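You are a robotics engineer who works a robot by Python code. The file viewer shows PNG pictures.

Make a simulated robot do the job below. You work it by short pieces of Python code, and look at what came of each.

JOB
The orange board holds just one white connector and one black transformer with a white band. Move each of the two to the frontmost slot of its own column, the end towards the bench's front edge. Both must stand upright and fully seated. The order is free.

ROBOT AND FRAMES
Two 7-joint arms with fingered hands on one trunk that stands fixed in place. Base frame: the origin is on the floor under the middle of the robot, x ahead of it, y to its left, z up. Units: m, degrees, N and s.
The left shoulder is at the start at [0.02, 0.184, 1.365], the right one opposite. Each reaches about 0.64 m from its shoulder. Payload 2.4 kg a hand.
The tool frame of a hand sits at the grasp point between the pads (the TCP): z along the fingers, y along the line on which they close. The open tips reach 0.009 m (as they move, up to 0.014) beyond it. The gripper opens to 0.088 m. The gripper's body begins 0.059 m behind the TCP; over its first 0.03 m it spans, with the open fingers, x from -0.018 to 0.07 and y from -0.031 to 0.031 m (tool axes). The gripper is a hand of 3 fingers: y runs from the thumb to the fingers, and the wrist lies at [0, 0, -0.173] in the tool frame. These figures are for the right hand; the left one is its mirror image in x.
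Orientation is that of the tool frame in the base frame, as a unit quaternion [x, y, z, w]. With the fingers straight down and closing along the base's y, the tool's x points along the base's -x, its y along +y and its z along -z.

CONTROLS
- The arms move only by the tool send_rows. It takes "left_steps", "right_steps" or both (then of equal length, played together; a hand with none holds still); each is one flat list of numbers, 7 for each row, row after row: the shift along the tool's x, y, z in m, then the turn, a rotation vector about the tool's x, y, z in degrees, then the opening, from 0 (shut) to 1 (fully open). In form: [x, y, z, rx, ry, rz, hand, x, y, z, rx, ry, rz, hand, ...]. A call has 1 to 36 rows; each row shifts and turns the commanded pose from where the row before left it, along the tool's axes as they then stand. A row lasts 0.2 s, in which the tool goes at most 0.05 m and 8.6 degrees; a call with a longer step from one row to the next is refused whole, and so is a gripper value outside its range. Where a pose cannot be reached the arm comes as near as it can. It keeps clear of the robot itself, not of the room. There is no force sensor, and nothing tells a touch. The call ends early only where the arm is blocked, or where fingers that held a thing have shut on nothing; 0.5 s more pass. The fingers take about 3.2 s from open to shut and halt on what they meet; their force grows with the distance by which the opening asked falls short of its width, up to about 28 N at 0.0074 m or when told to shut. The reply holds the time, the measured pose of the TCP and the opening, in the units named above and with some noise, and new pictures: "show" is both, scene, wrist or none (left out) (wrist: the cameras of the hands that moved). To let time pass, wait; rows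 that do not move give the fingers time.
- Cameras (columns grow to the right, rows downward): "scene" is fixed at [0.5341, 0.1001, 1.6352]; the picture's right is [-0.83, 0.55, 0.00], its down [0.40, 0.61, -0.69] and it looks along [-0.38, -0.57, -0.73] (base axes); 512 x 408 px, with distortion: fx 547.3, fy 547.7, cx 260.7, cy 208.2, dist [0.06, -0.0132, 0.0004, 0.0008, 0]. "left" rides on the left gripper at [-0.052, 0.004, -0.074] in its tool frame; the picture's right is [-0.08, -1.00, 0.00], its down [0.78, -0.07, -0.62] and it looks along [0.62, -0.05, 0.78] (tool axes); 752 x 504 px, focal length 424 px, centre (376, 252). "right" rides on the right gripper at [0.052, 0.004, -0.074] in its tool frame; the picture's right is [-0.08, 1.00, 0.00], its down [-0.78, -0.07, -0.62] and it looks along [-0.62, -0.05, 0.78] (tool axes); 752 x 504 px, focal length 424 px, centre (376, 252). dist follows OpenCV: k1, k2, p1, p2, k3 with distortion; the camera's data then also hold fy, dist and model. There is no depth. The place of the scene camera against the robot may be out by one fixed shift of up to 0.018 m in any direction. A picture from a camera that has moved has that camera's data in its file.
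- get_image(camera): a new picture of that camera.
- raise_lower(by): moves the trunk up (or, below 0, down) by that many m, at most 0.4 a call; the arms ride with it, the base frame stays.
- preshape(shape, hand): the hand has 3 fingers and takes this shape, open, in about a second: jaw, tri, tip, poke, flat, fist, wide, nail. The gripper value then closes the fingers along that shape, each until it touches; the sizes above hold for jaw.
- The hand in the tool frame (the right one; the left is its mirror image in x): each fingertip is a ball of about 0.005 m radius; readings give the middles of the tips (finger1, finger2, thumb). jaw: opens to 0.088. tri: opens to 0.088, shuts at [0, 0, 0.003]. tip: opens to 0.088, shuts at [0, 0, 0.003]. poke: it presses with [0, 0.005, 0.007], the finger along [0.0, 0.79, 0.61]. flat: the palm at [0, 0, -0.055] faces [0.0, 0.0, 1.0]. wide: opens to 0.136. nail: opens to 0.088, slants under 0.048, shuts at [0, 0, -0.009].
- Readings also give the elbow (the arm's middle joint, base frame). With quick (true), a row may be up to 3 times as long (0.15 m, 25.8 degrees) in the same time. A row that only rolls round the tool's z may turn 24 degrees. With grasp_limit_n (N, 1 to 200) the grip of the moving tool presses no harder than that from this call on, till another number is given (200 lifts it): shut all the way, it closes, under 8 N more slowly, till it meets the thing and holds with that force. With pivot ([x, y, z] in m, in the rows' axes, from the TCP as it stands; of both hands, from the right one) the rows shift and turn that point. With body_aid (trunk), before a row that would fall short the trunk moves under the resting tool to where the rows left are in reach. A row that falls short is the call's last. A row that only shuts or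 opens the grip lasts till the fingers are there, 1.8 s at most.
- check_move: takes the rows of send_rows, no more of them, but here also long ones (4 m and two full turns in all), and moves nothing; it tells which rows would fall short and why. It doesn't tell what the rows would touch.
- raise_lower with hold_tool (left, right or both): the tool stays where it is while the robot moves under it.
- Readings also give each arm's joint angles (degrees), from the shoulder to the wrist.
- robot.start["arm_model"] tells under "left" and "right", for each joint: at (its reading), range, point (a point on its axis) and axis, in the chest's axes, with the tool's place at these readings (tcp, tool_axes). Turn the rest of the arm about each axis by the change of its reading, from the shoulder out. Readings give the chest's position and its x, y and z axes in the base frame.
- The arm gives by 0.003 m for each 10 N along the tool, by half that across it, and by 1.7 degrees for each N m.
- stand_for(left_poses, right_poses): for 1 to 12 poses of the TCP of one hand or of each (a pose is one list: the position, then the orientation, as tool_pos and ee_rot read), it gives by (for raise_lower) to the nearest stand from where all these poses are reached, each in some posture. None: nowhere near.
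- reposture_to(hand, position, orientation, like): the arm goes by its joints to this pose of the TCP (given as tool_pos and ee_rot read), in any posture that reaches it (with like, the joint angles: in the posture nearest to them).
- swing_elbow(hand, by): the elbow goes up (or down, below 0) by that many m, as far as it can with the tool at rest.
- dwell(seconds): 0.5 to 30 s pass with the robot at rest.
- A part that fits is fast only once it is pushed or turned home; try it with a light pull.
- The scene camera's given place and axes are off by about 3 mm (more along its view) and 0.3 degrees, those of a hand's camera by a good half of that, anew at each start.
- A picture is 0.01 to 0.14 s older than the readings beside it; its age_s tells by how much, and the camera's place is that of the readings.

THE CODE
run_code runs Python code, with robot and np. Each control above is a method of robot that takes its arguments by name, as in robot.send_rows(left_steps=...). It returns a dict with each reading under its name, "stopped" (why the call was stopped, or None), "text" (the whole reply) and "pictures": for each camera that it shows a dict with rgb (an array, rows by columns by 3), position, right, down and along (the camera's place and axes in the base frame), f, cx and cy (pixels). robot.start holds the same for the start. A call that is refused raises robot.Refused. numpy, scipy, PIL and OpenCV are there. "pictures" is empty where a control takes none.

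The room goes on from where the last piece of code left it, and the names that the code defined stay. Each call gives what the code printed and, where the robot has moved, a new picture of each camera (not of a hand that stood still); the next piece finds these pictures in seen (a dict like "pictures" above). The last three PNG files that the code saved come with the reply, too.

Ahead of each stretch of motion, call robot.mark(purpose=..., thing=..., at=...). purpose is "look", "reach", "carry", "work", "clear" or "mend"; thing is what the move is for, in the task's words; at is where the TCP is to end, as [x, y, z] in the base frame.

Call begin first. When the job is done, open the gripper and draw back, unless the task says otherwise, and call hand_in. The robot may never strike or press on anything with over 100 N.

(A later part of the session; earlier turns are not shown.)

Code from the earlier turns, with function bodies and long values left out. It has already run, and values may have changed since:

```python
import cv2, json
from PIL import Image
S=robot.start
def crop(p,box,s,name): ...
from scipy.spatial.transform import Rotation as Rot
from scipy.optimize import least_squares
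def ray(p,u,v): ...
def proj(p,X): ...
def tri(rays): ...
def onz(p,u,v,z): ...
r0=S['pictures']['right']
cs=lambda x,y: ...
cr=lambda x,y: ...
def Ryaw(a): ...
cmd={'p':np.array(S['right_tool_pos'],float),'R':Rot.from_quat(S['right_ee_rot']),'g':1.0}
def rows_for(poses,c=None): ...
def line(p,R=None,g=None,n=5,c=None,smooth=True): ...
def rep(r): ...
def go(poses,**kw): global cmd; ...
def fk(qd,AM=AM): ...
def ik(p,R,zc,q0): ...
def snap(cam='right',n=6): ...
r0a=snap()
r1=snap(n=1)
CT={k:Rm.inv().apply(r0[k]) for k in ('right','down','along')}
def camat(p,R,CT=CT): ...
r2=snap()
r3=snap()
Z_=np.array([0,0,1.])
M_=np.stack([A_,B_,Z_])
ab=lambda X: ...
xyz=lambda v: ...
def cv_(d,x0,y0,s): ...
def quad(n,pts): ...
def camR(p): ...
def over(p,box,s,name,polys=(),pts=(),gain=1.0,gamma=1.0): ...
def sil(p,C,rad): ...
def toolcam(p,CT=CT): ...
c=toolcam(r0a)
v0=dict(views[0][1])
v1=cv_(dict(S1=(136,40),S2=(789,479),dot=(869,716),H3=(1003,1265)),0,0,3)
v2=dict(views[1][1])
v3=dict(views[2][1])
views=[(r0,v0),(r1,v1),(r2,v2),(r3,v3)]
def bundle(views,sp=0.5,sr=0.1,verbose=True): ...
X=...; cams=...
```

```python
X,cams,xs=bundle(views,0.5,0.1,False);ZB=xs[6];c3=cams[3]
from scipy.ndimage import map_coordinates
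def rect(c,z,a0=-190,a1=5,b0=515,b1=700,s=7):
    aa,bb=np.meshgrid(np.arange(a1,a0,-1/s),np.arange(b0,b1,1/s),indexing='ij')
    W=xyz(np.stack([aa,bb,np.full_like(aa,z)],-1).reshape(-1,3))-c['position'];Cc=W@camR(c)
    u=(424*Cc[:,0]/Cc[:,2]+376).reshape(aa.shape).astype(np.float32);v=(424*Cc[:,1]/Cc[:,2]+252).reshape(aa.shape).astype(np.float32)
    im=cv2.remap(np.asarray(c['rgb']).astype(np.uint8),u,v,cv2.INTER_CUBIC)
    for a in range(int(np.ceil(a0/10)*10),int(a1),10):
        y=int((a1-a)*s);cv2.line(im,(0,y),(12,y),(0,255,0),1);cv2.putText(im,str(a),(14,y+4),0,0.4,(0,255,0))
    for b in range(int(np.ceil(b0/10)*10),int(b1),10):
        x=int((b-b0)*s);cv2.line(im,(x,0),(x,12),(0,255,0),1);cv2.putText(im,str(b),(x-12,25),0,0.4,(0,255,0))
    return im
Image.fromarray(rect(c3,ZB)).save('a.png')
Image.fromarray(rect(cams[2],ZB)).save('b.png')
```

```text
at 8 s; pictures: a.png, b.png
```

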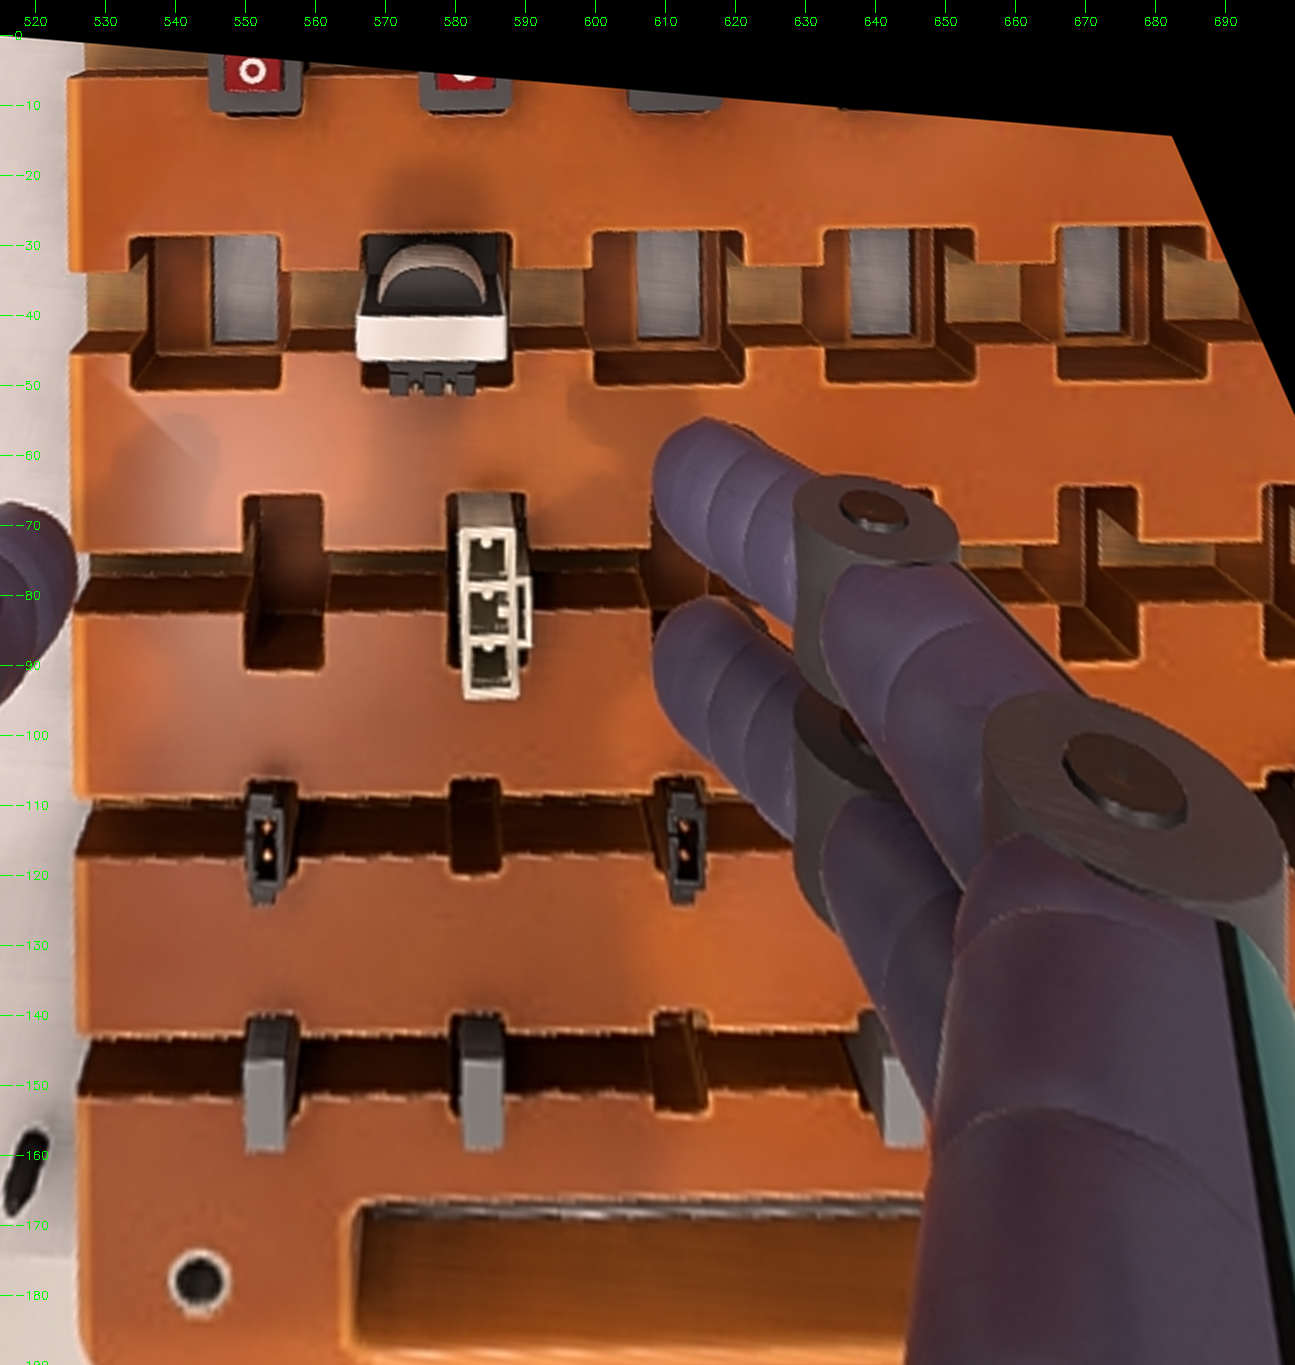

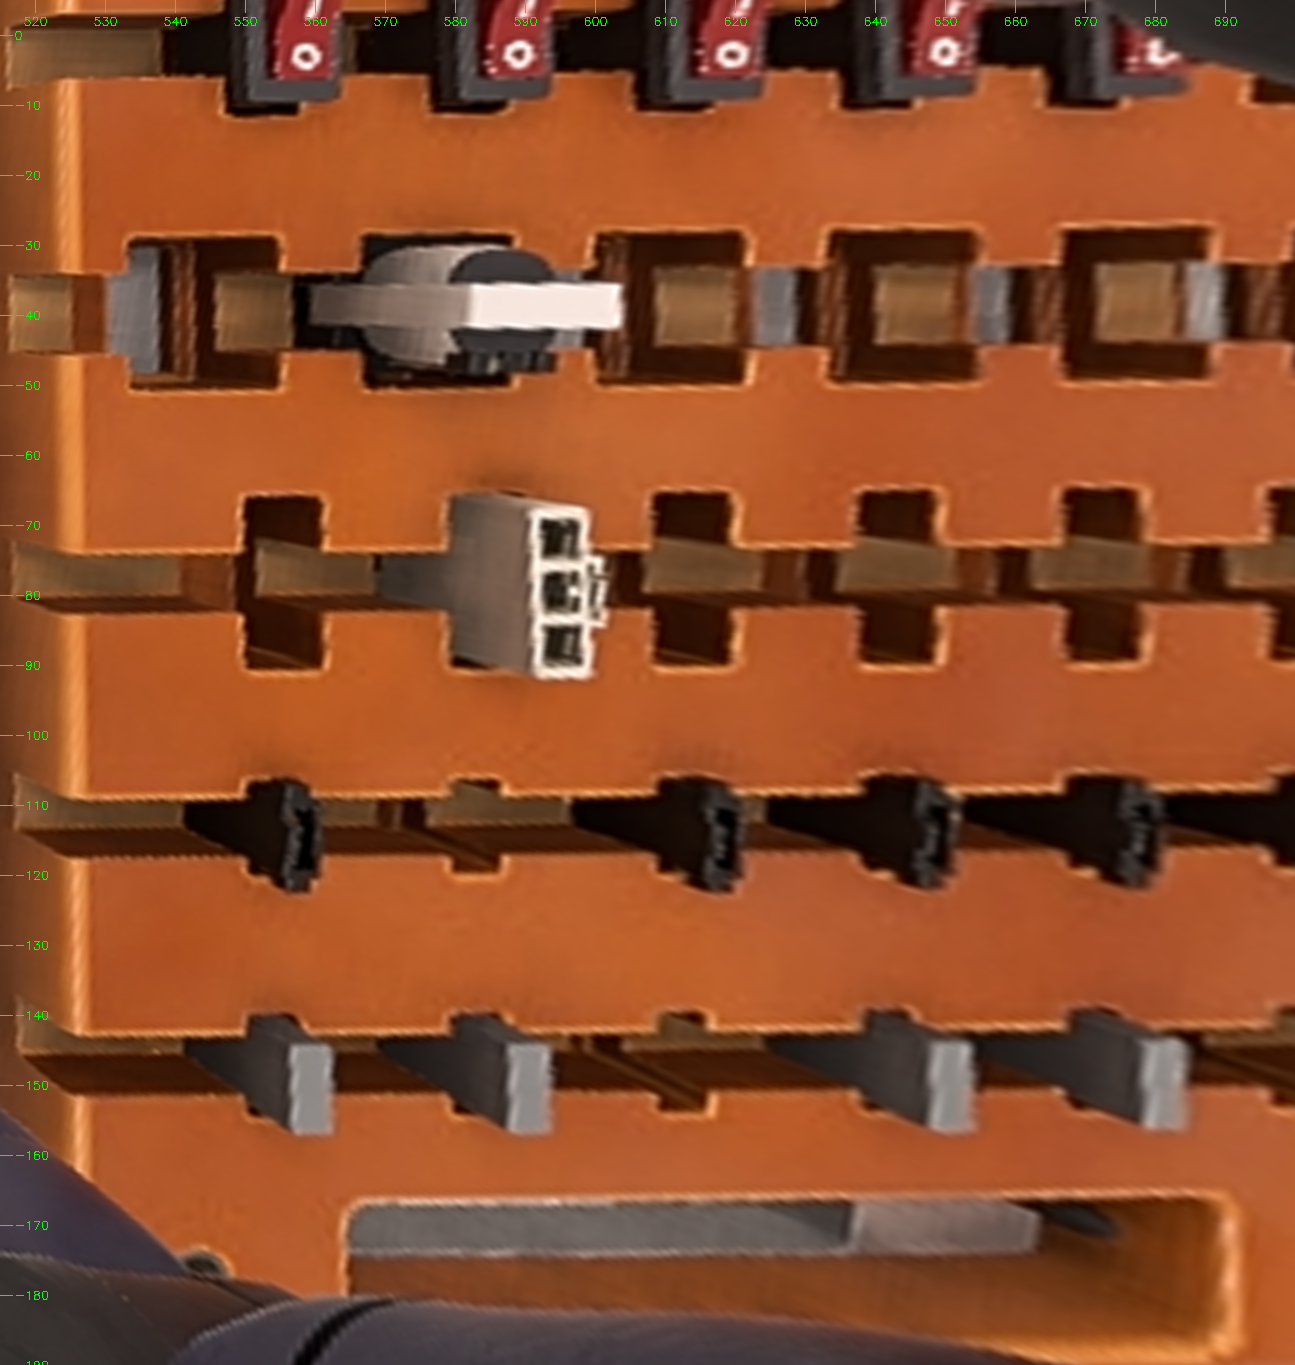

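```python
KY=0.0100
def b2w(Q):
    Q=np.array(Q,float);o=Q.copy();o[...,0]=Q[...,0]+KY*(Q[...,1]-560);o[...,1]=Q[...,1]-KY*(Q[...,0]+40);return o
def w2b(Q):
    Q=np.array(Q,float);o=Q.copy();o[...,0]=Q[...,0]-KY*(Q[...,1]-560);o[...,1]=Q[...,1]+KY*(Q[...,0]+40);return o
cols=[(-39.45,10.95,5.8,544.25,33.1,10.65,True),(-78.1,12.5,4.3,555.1,29.1,5.65,True),(-113.0,7,4.2,552.6,29.6,3.6,False),(-147.2,7,4.2,552.4,29.3,3.6,False)]
EP=[];EN=[]
def seg(p,q,n,m=1.2):
    p=np.array(p,float);q=np.array(q,float);L=np.linalg.norm(q-p)
    for t in np.arange(m,L-m+1e-6,0.8): EP.append(np.r_[p+(q-p)*t/L,ZB]);EN.append(np.r_[n,0])
for ac,hl,hg,b0,pt,hw,full in cols:
    for s in (1,-1):
        prev=528
        for i in range(5):
            bc=b0+pt*i
            seg((ac+s*hg,prev),(ac+s*hg,bc-hw),(-s,0),1.2 if full else 4);prev=bc+hw
            if full or (ac==-113.0 and i==1):
                seg((ac+s*hl,bc-hw),(ac+s*hl,bc+hw),(-s,0))
                seg((ac+s*hg,bc-hw),(ac+s*hl,bc-hw),(0,1));seg((ac+s*hg,bc+hw),(ac+s*hl,bc+hw),(0,-1))
EP=b2w(np.array(EP));EN=np.array(EN,float)
Rct=camR(CT)@Rot.from_rotvec(xs[3:6],degrees=True).as_matrix();pct=np.array([52.6,4.7,-73.7])/1000
def mkcam(pos,Rc,rgb): return dict(position=pos,right=Rc[:,0],down=Rc[:,1],along=Rc[:,2],f=424.,cx=376.,cy=252.,rgb=rgb)
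def pj(c,W):
    Cc=(W-c['position'])@np.stack([c['right'],c['down'],c['along']],1);return np.stack([424*Cc[...,0]/Cc[...,2]+376,424*Cc[...,1]/Cc[...,2]+252],-1)
def locate(p,verbose=True):
    rgb=np.asarray(p['rgb']).astype(float);Rc0=camR(p);pos0=np.array(p['position'])+Rc0@xs[:3]/1000;Rc0=Rc0@Rot.from_rotvec(xs[3:6],degrees=True).as_matrix()
    mk=lambda e:mkcam(pos0+e[:3]/1000,Rot.from_rotvec(e[3:],degrees=True).as_matrix()@Rc0,p['rgb'])
    e=np.zeros(6)
    for rng in (12,6,3,3):
        c=mk(e);u=pj(c,xyz(EP));tg=pj(c,xyz(EP+np.cross(EN,Z_)*.3))-u;n=np.stack([-tg[:,1],tg[:,0]],1);n/=np.linalg.norm(n,axis=1)[:,None]
        n*=np.sign(((pj(c,xyz(EP+EN*.3))-u)*n).sum(1))[:,None]
        ts=np.arange(-rng,rng+.01,.1);G=u[:,None]+n[:,None]*ts[None,:,None]
        sm=lambda Q,ch:map_coordinates(rgb[...,ch],[Q[...,1],Q[...,0]],order=3 if ch==0 else 1,mode='nearest')
        gr=sm(G-n[:,None]*.7,0)-sm(G+n[:,None]*.7,0);j=gr.argmax(1);m=G[np.arange(len(u)),j]
        o=m-n*4;Ro,Go,Bo=[sm(o,k) for k in range(3)];i_=m+n*3;Ri,Bi=sm(i_,0),sm(i_,2)
        ok=(gr.max(1)>25)&(Ro>120)&(Ro>1.35*Go)&(Ro>1.6*Bo)&(Ri>Bi)&(Ri<0.72*Ro)&(u[:,0]>8)&(u[:,0]<744)&(u[:,1]>8)&(u[:,1]<496)&(j>0)&(j<len(ts)-1)
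        f=lambda e:np.r_[((pj(mk(e),xyz(EP[ok]))-m[ok])*n[ok]).sum(1)/1.0,e[:3]/0.6,e[3:]/0.1]
        s=least_squares(f,e,loss='cauchy',f_scale=max(rng/4,0.8));e=s.x
    c=mk(e);Rt=camR(c)@Rct.T;c['R']=Rot.from_matrix(Rt);c['tcp']=ab(c['position']-Rt@pct)
    if verbose: print('located: n',ok.sum(),'med res',np.median(abs(s.fun[:-6])).round(2),'corr',e.round(2),'tcp',c['tcp'].round(2),'cmd',ab(cmd['p']).round(2),'rot vs board (a,b,z)',(M_@(c['R']*Ryaw(-135+np.degrees(KY)).inv()).as_rotvec(degrees=True)).round(2))
    return c
L3=locate(r3);L2=locate(r2)
for i in range(3): locate(snap(n=1))
```

```text
located: n 972 med res 0.2 corr [ 0.14  0.17 -0.09 -0.01  0.07  0.04] tcp [-39.21 572.63 997.8 ] cmd [ -38.61  572.62 1000.  ] rot vs board (a,b,z) [ 0.29  0.16 -0.47]
located: n 1174 med res 0.2 corr [ 0.62 -0.61  1.34  0.03  0.22  0.01] tcp [ -46.33  433.93 1010.22] cmd [ -38.61  572.62 1000.  ] rot vs board (a,b,z) [ 0.35  0.22 83.5 ]
located: n 976 med res 0.2 corr [ 0.13  0.18 -0.08 -0.01  0.06  0.04] tcp [-39.21 572.62 997.8 ] cmd [ -38.61  572.62 1000.  ] rot vs board (a,b,z) [ 0.28  0.16 -0.47]
located: n 972 med res 0.2 corr [ 0.15  0.17 -0.08 -0.01  0.07  0.04] tcp [-39.21 572.63 997.8 ] cmd [ -38.61  572.62 1000.  ] rot vs board (a,b,z) [ 0.29  0.16 -0.47]
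located: n 965 med res 0.2 corr [ 0.15  0.17 -0.08 -0.01  0.07  0.04] tcp [-39.21 572.64 997.8 ] cmd [ -38.61  572.62 1000.  ] rot vs board (a,b,z) [ 0.29  0.16 -0.47]
at 8 s; pictures: none, as the robot has not moved
```

```python
RB=Ryaw(-135+np.degrees(KY))
def aim(L,t,R=None):
    p=cmd['p']+xyz(np.array(t)-L['tcp'])
    return p,(cmd['R'] if R is None else R*L['R'].inv()*cmd['R'])
def tipsw(L,rd): return L['tcp']+ab(L['R'].apply(np.array(rd['right_fingertips'])))
p,R=aim(L3,[-38.5,576.3,949],RB)
robot.mark(purpose='reach',thing='black transformer with a white band',at=[float(x) for x in xyz([-38.5,576.3,942])])
r=go(line(p,R,0.36,n=6));r4=snap(n=3);r4['rd']=r;L4=locate(r4)
print(tipsw(L4,r))
band=np.array([X['band'+k] for k in ('fm','fp','bp','bm')]);con=np.array([X['con'+k] for k in ('fm','fp','bp','bm')])
over(L4,(180,110,560,400),4,'a.png',[(sil(L4,xyz(t),0.0055),(0,255,0)) for t in tipsw(L4,r)]+[(xyz(band),(0,0,255)),(xyz(con),(0,0,255))],gamma=0.7)
```

```text
t 9.5 stop None pos [0.3796, -0.4315, 0.951] err mm [-1.0974  2.7942 -0.2048] rot err [ 0.2706  0.1956 -0.2903] w 0.0305
 tips [[0.0077, 0.0207, 0.0033], [-0.0084, 0.0211, 0.0031], [-0.0004, -0.0198, 0.0027]] joints [110.4, 31.4, -14.6, 50.0, 4.0, -57.4, 8.6] elbow [0.2169, -0.3136, 1.2222]
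located: n 725 med res 0.2 corr [ 0.96 -2.09  0.4  -0.03 -0.1   0.  ] tcp [-38.53 575.29 950.25] cmd [-37.9  576.29 951.2 ] rot vs board (a,b,z) [-0.12 -0.05 -0.35]
[[-30.7572 595.9677 946.981 ]
 [-46.8553 596.4291 947.1958]
 [-39.0123 555.498  947.5064]]
at 9 s; pictures: scene, right, a.png
```

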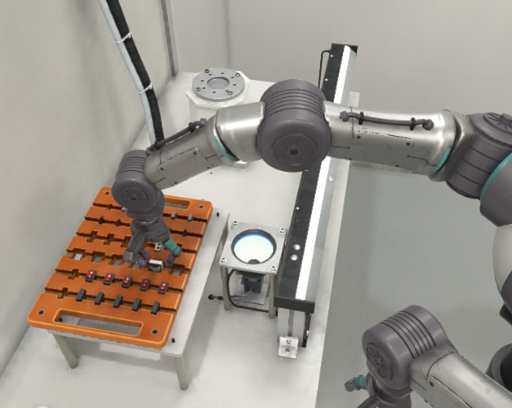

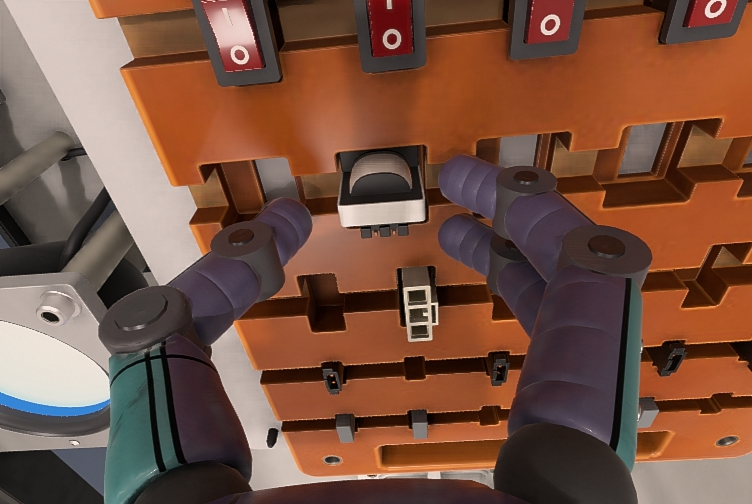

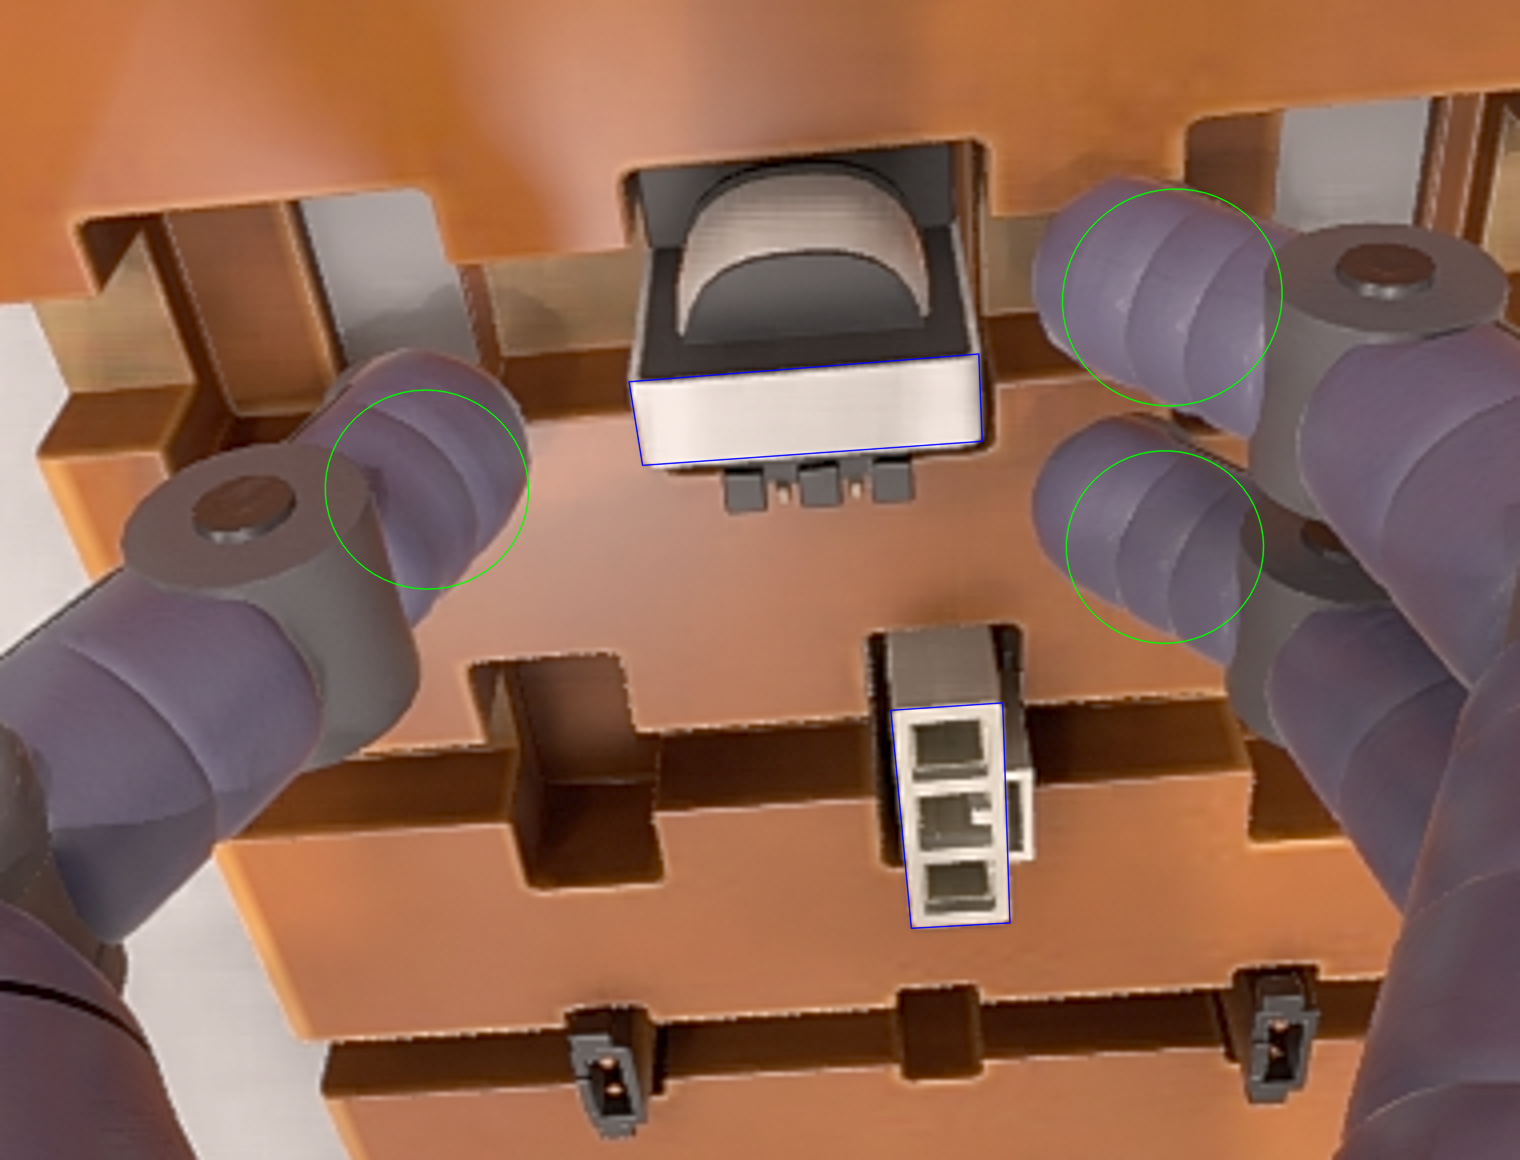

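```python
p,R=aim(L4,[-38.9,576.4,942.4])
r=go(line(p,R,0.33,n=2));r5=snap(n=3);r5['rd']=r;L5=locate(r5)
print(tipsw(L5,r))
over(L5,(220,110,540,360),4,'a.png',[(sil(L5,xyz(t),0.0055),(0,255,0)) for t in tipsw(L5,r)]+[(xyz(band),(0,0,255)),(xyz(con),(0,0,255))],gamma=0.7)
```

```text
t 10.3 stop None pos [0.3802, -0.4337, 0.9439] err mm [-1.0229  1.6375  0.5412] rot err [ 0.1649  0.1513 -0.2903] w 0.0289
 tips [[0.0084, 0.0184, 0.0029], [-0.0077, 0.0189, 0.0024], [-0.0002, -0.0199, 0.0032]] joints [108.4, 31.8, -13.9, 48.0, 4.4, -57.5, 8.4] elbow [0.22, -0.3125, 1.2129]
located: n 736 med res 0.2 corr [ 0.96 -1.21  0.18  0.14 -0.1   0.03] tcp [-39.61 577.29 943.62] cmd [-38.26 577.4  943.36] rot vs board (a,b,z) [-0.21 -0.06 -0.41]
[[-31.1554 595.6719 940.7809]
 [-47.2534 596.2162 941.299 ]
 [-39.8654 557.3981 940.3497]]
at 10 s; pictures: scene, right, a.png
```

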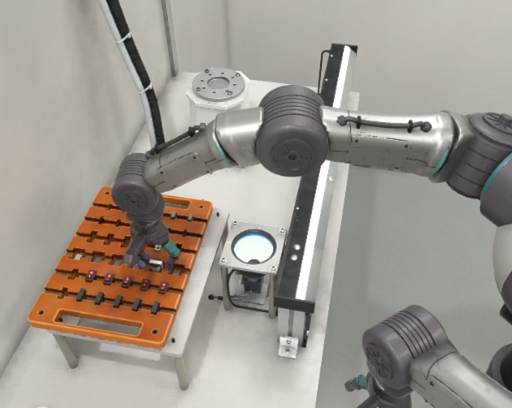

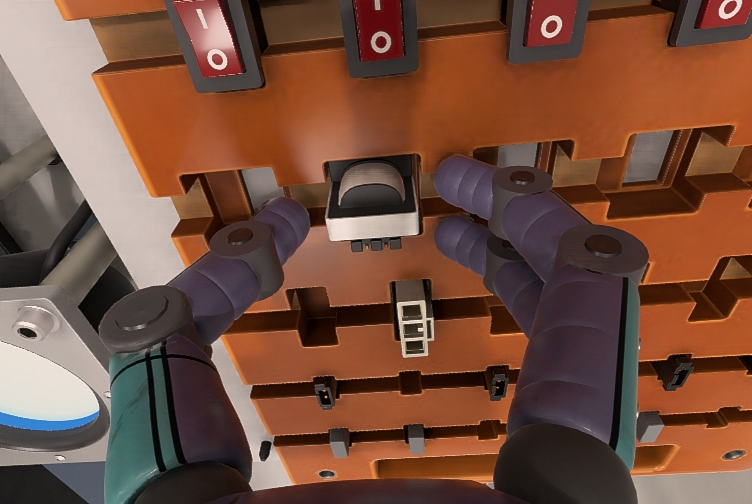

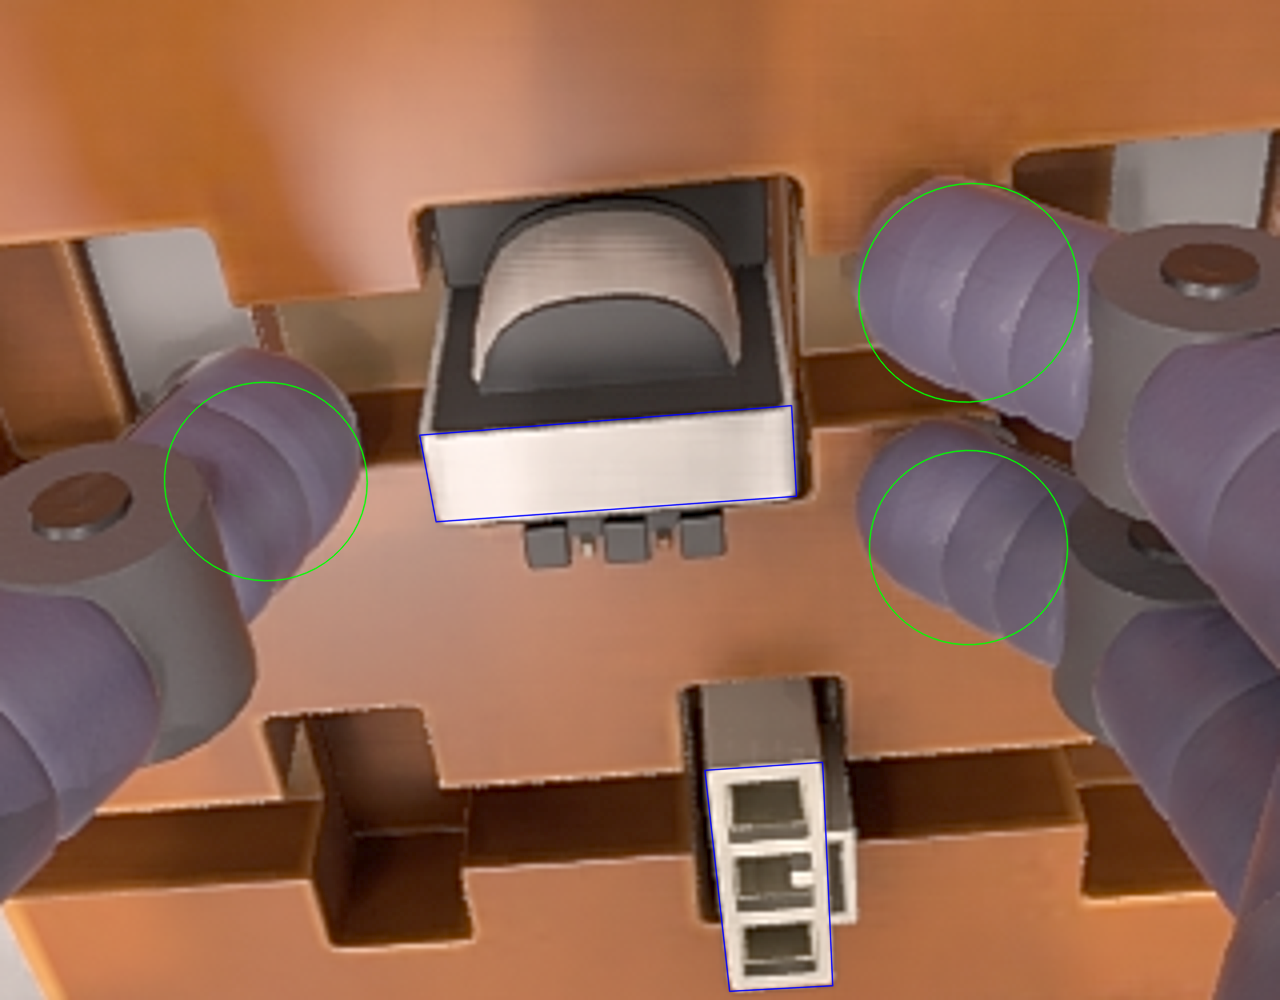

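```python
p,R=aim(L5,[-38.9,576.6,941.9])
r=go([(p,R,0.33),(p,R,0.0),(p,R,0.0)],grasp_limit_n=7);r6=snap(n=3);r6['rd']=r;L6=locate(r6)
print(tipsw(L6,r))
over(L6,(220,110,540,360),4,'a.png',[(sil(L6,xyz(t),0.0055),(0,255,0)) for t in tipsw(L6,r)]+[(xyz(band),(0,0,255)),(xyz(con),(0,0,255))],gamma=0.7)
```

```text
t 13.1 stop None pos [0.382, -0.4321, 0.9439] err mm [0.7633 2.254  2.2634] rot err [ 0.0423 -0.149  -0.4394] w 0.0141
 tips [[0.008, 0.011, 0.002], [-0.0086, 0.0107, 0.0034], [-0.0003, -0.0125, 0.0018]] joints [108.4, 31.7, -13.8, 48.3, 4.4, -57.1, 8.4] elbow [0.2196, -0.3096, 1.2136]
located: n 724 med res 0.2 corr [-0.   -2.24  0.45  0.05 -0.05  0.08] tcp [-38.42 577.36 942.84] cmd [-37.56 576.71 941.64] rot vs board (a,b,z) [-0.34  0.09 -0.41]
[[-30.3846 588.3467 940.9215]
 [-46.9831 588.1025 939.493 ]
 [-38.752  564.8698 940.9687]]
at 13 s; pictures: scene, right, a.png
```

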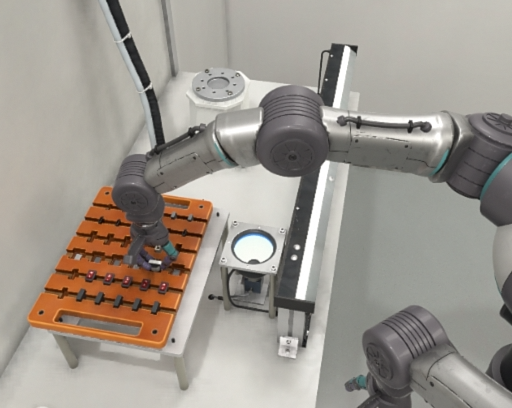

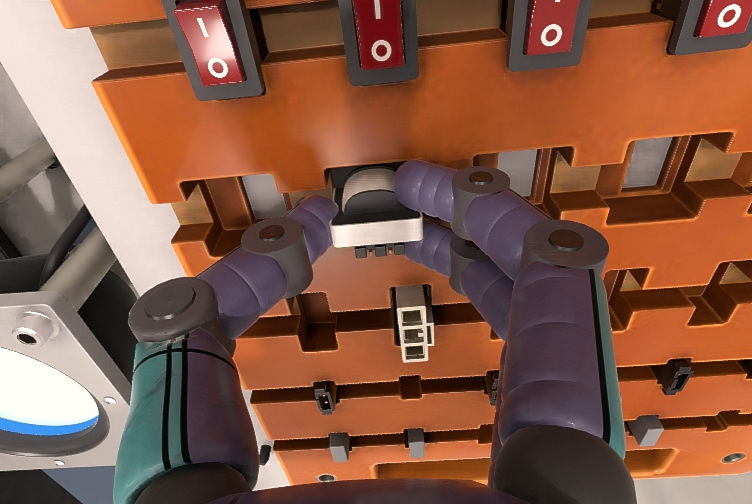

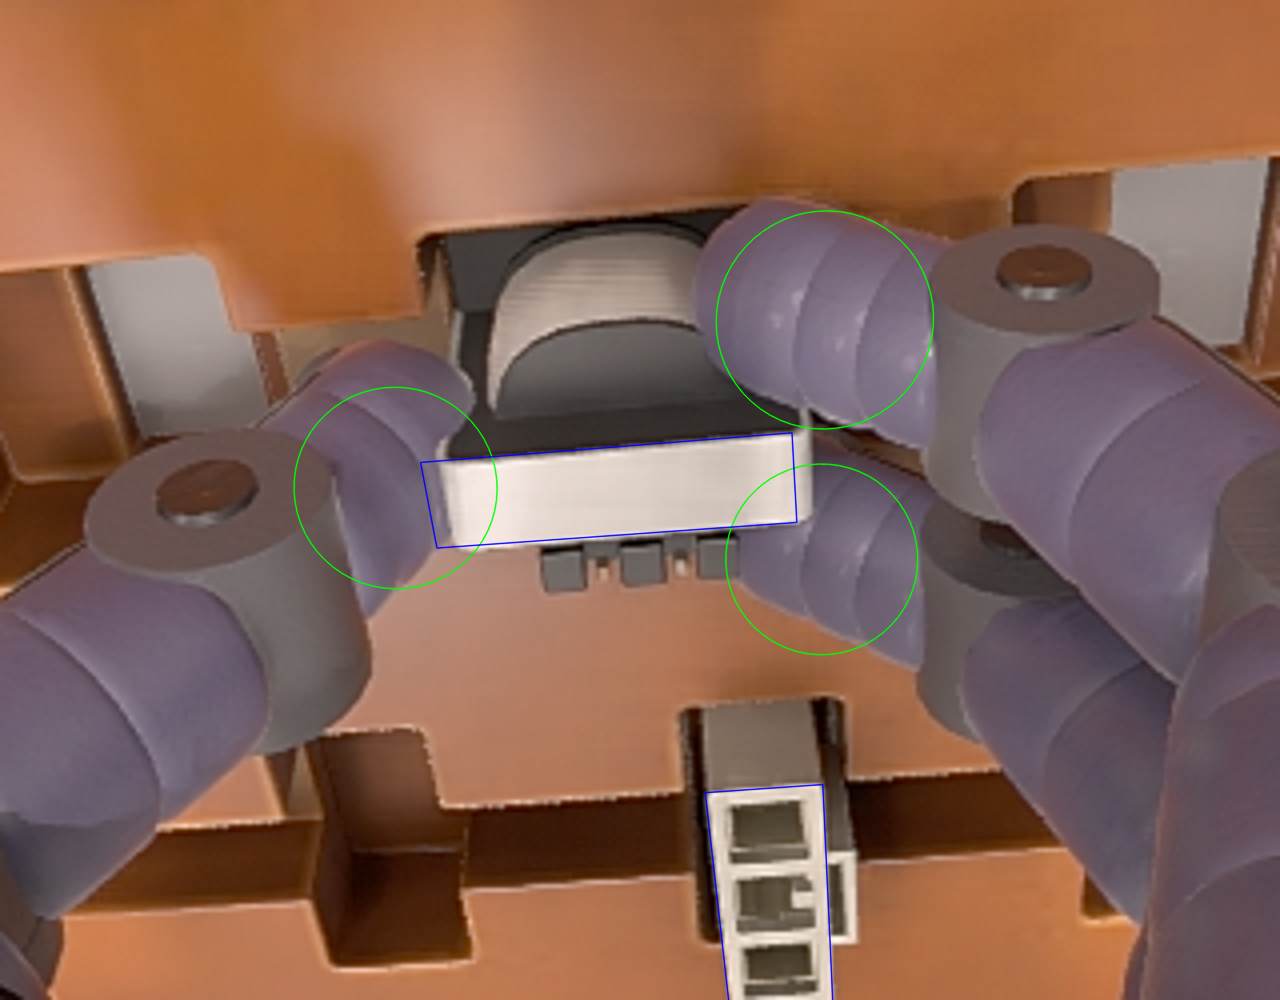

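```python
robot.mark(purpose='carry',thing='black transformer with a white band',at=[float(x) for x in xyz([-39.3,544.2,942.8])])
pg_T=cmd['p'].copy()
r=go(line(cmd['p']+xyz([-0.3,0,24]),n=5));r7=snap(n=3);r7['rd']=r;L7=locate(r7)
print(tipsw(L7,r))
def carry(Q,La,Lb): return Lb['tcp']+ab((Lb['R']*La['R'].inv()).apply(xyz(Q-La['tcp'])))
band6=band+[0,0.9,0]
over(L7,(220,60,540,310),4,'a.png',[(xyz(carry(band6,L6,L7)),(0,0,255))],gamma=0.7)
sc=snap('scene',4);crop(sc,(125,225,195,290),14,'b.png')
```

```text
t 14.4 stop None pos [0.3783, -0.4336, 0.9634] err mm [-2.7246  0.9662 -2.2366] rot err [ 0.1035  0.0013 -0.2899] w 0.0136
 tips [[0.0081, 0.0108, 0.0027], [-0.0086, 0.0107, 0.0034], [-0.0003, -0.0125, 0.0018]] joints [113.2, 31.2, -15.7, 51.0, 3.4, -58.6, 8.7] elbow [0.2139, -0.3128, 1.2287]
located: n 672 med res 0.2 corr [ 0.22 -0.35  0.07  0.01 -0.1   0.07] tcp [-39.9  575.85 964.04] cmd [-37.86 576.71 965.64] rot vs board (a,b,z) [-0.13 -0.07 -0.4 ]
[[-31.7707 586.6274 961.3498]
 [-48.4718 586.5793 960.6708]
 [-40.2399 563.3508 962.2075]]
at 14 s; pictures: scene, right, a.png, b.png
```

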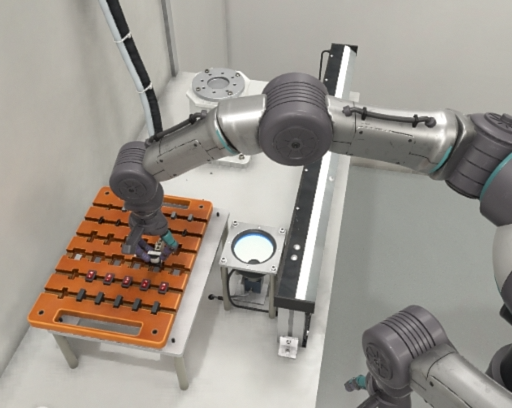

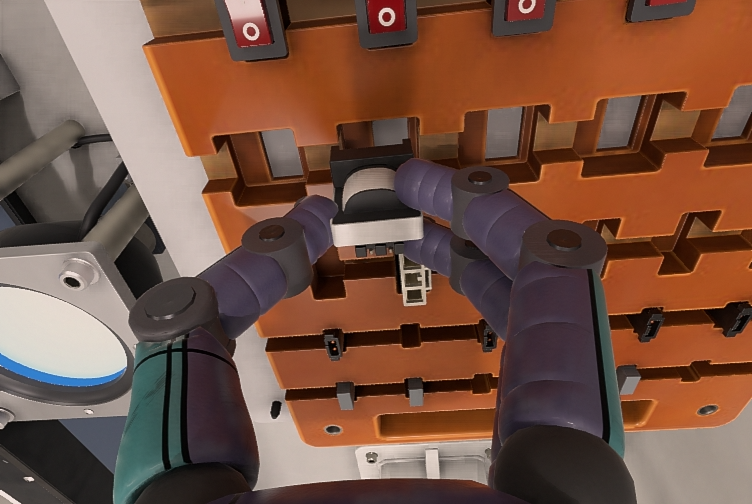

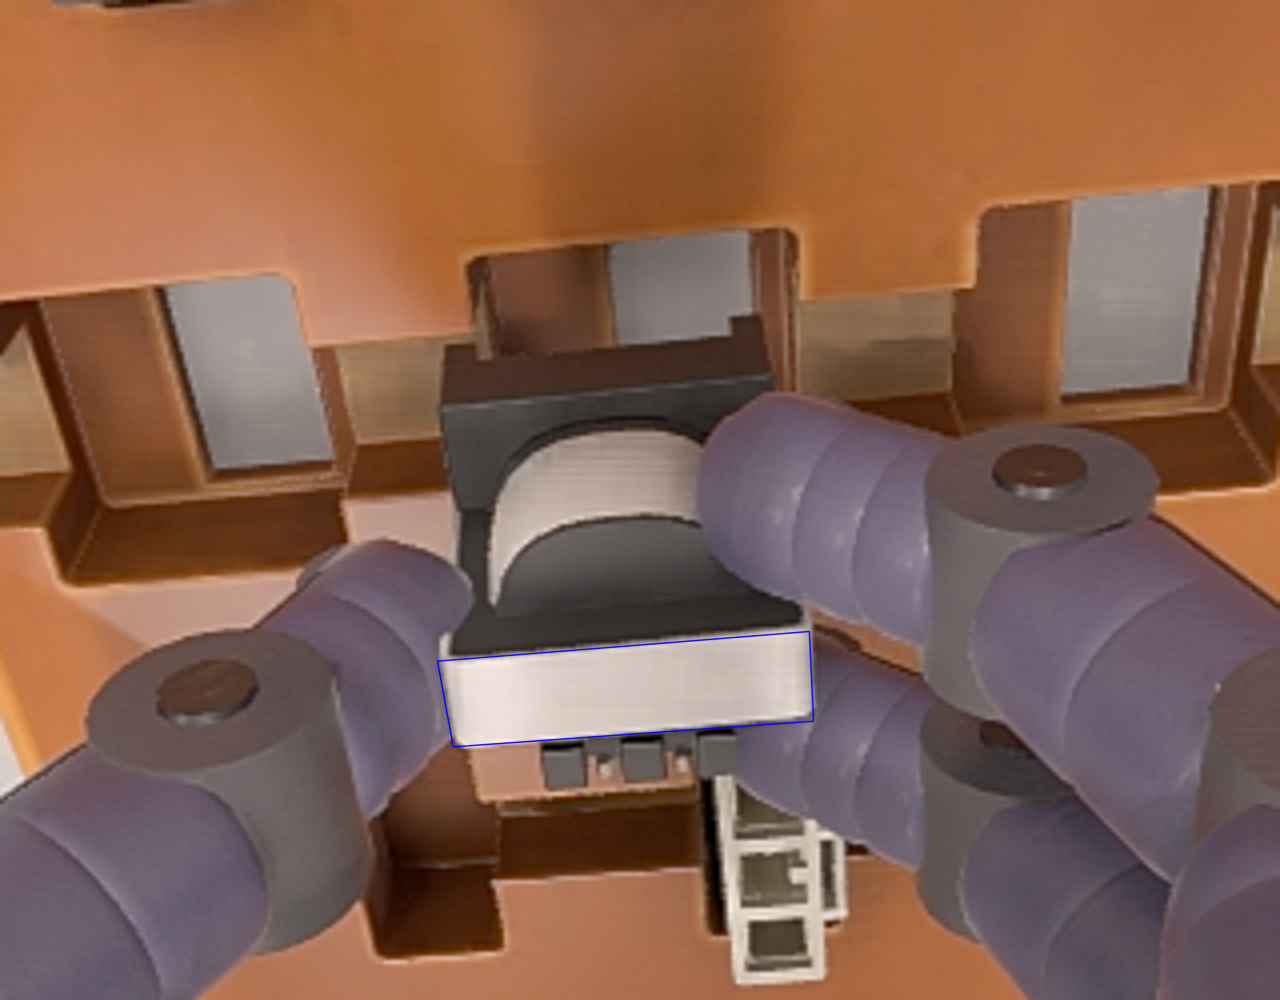

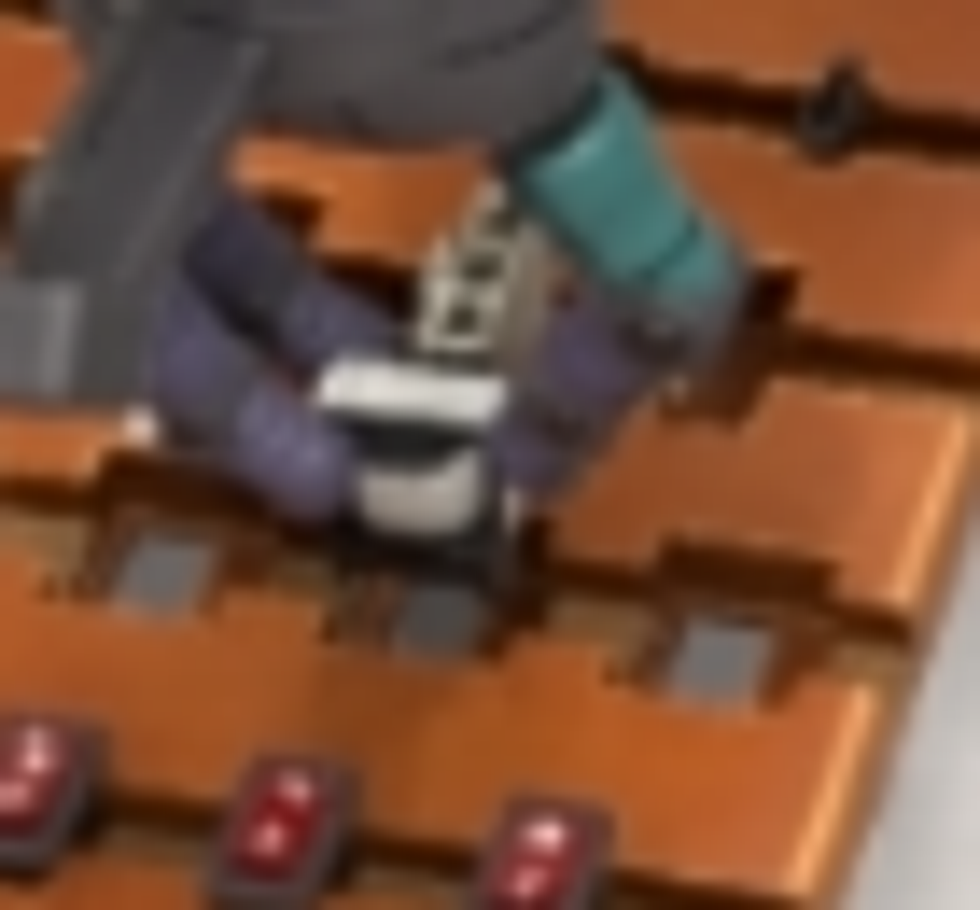

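```python
def hit(c,u,v,ax,val):
    o,d=ray(c,u,v);o=ab(o);d=ab(d);return o+d*(val-o[ax])/d[ax]
b7=carry(band6,L6,L7);print('band',b7.mean(0))
cc=lambda x,y:(220+x/4-.5,60+y/4-.5)
ap=b7[[1,2],0].mean()
e=hit(L7,*cc(462,509),0,ap);print('core/base',e)
e1=hit(L7,*cc(442,406),2,e[2]);e2=hit(L7,*cc(773,374),2,e[2]);print('base top',e1,e2)
print('base bottom',hit(L7,*cc(447,347),0,e1[0]),hit(L7,*cc(757,317),0,e2[0]),hit(L7,*cc(731,318),0,e2[0]))
over(cams[2],(400,320,470,390),14,'a.png',gamma=0.45)
over(L7,(200,100,440,220),6,'b.png',gamma=0.6)
for u in ((100,505),(205,480),(160,290),(332,462)): print(w2b(hit(L7,*cc(*u),2,ZB-12)))
```

```text
band [-40.0278 576.0484 964.3102]
core/base [-37.1055 566.4756 948.6585]
base top [-30.3483 566.309  948.6585] [-30.0186 585.2631 948.6585]
base bottom [-30.3483 565.9655 940.6914] [-30.0186 584.8644 940.7835] [-30.0186 583.306  940.6195]
[-50.3219 533.4164 919.5237]
[-48.9467 542.2257 919.5237]
[-33.4156 542.8369 919.5237]
[-48.3612 552.4332 919.5237]
at 14 s; pictures: a.png, b.png
```

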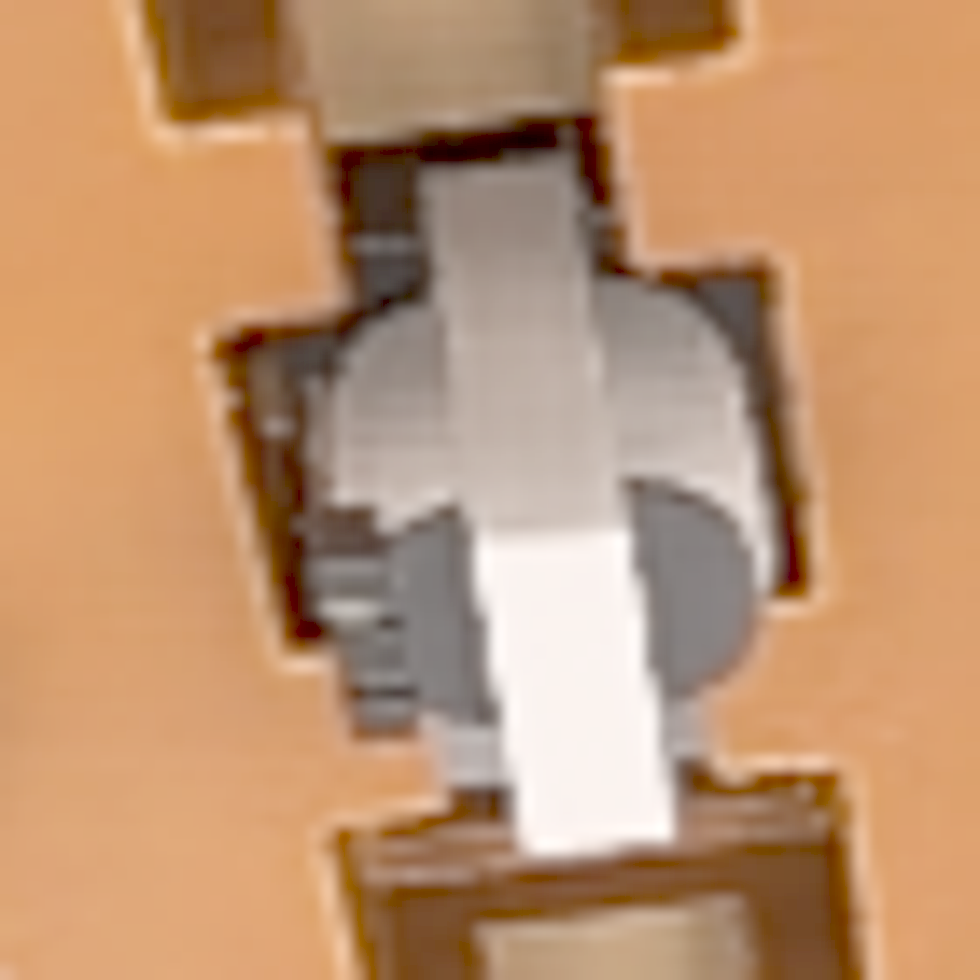

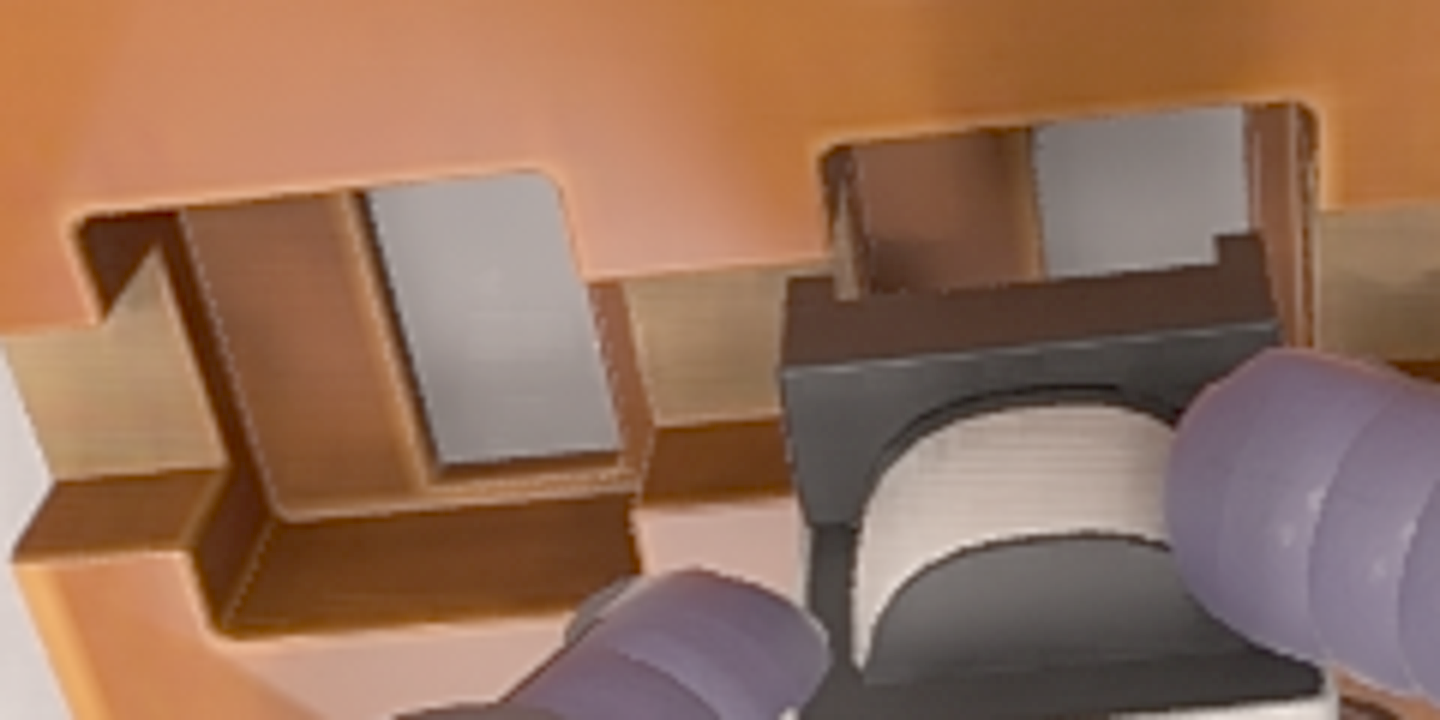

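```python
def path(wp,R=None,g=None):
    return [(xyz(w),cmd['R'] if R is None else R,cmd['g'] if g is None else g) for w in wp]
c0=ab(cmd['p']);tg=np.array([-39.5,544.55,957.8])-[-1.2,0.3,-0.3]
wp=[]
for s,z in ((0.12,c0[2]+0.5),(0.38,c0[2]+0.8),(0.66,c0[2]+0.5),(0.88,c0[2]-0.8),(0.99,c0[2]-3.5),(1,tg[2])):
    w=c0+(tg-c0)*s;w[2]=z;wp.append(w)
r=go(path(wp));r8=snap(n=3);r8['rd']=r;L8=locate(r8)
base7=np.array([[-30.35,565.97,940.7],[-30.02,584.9,940.7],[-49.72,585.24,940.7],[-50.05,566.31,940.7]])
bs=carry(base7,L7,L8);print(w2b(bs),w2b(bs).mean(0))
bz=bs.copy();bz[:,2]=ZB
over(L8,(220,60,540,310),4,'a.png',[(xyz(carry(band6,L6,L8)),(0,0,255)),(xyz(bs),(0,255,0))],gamma=0.7)
```

```text
t 16.0 stop None pos [0.3573, -0.4107, 0.9567] err mm [-0.4607  1.2251 -1.4   ] rot err [ 0.1035  0.0013 -0.2899] w 0.0136
 tips [[0.0081, 0.0108, 0.0027], [-0.0086, 0.0107, 0.0034], [-0.0003, -0.0125, 0.0018]] joints [121.5, 28.6, -18.4, 69.8, 2.4, -47.5, 9.7] elbow [0.209, -0.3063, 1.2612]
located: n 638 med res 0.2 corr [ 1.01 -1.46  0.22 -0.   -0.11  0.06] tcp [-38.59 543.79 956.9 ] cmd [-38.3  544.25 958.1 ] rot vs board (a,b,z) [-0.09 -0.09 -0.37]
[[-28.7926 534.001  933.5659]
 [-28.6428 552.9342 933.5524]
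 [-48.3461 553.0867 933.5577]
 [-48.4959 534.1534 933.5713]] [-38.5693 543.5438 933.5618]
at 16 s; pictures: scene, right, a.png
```

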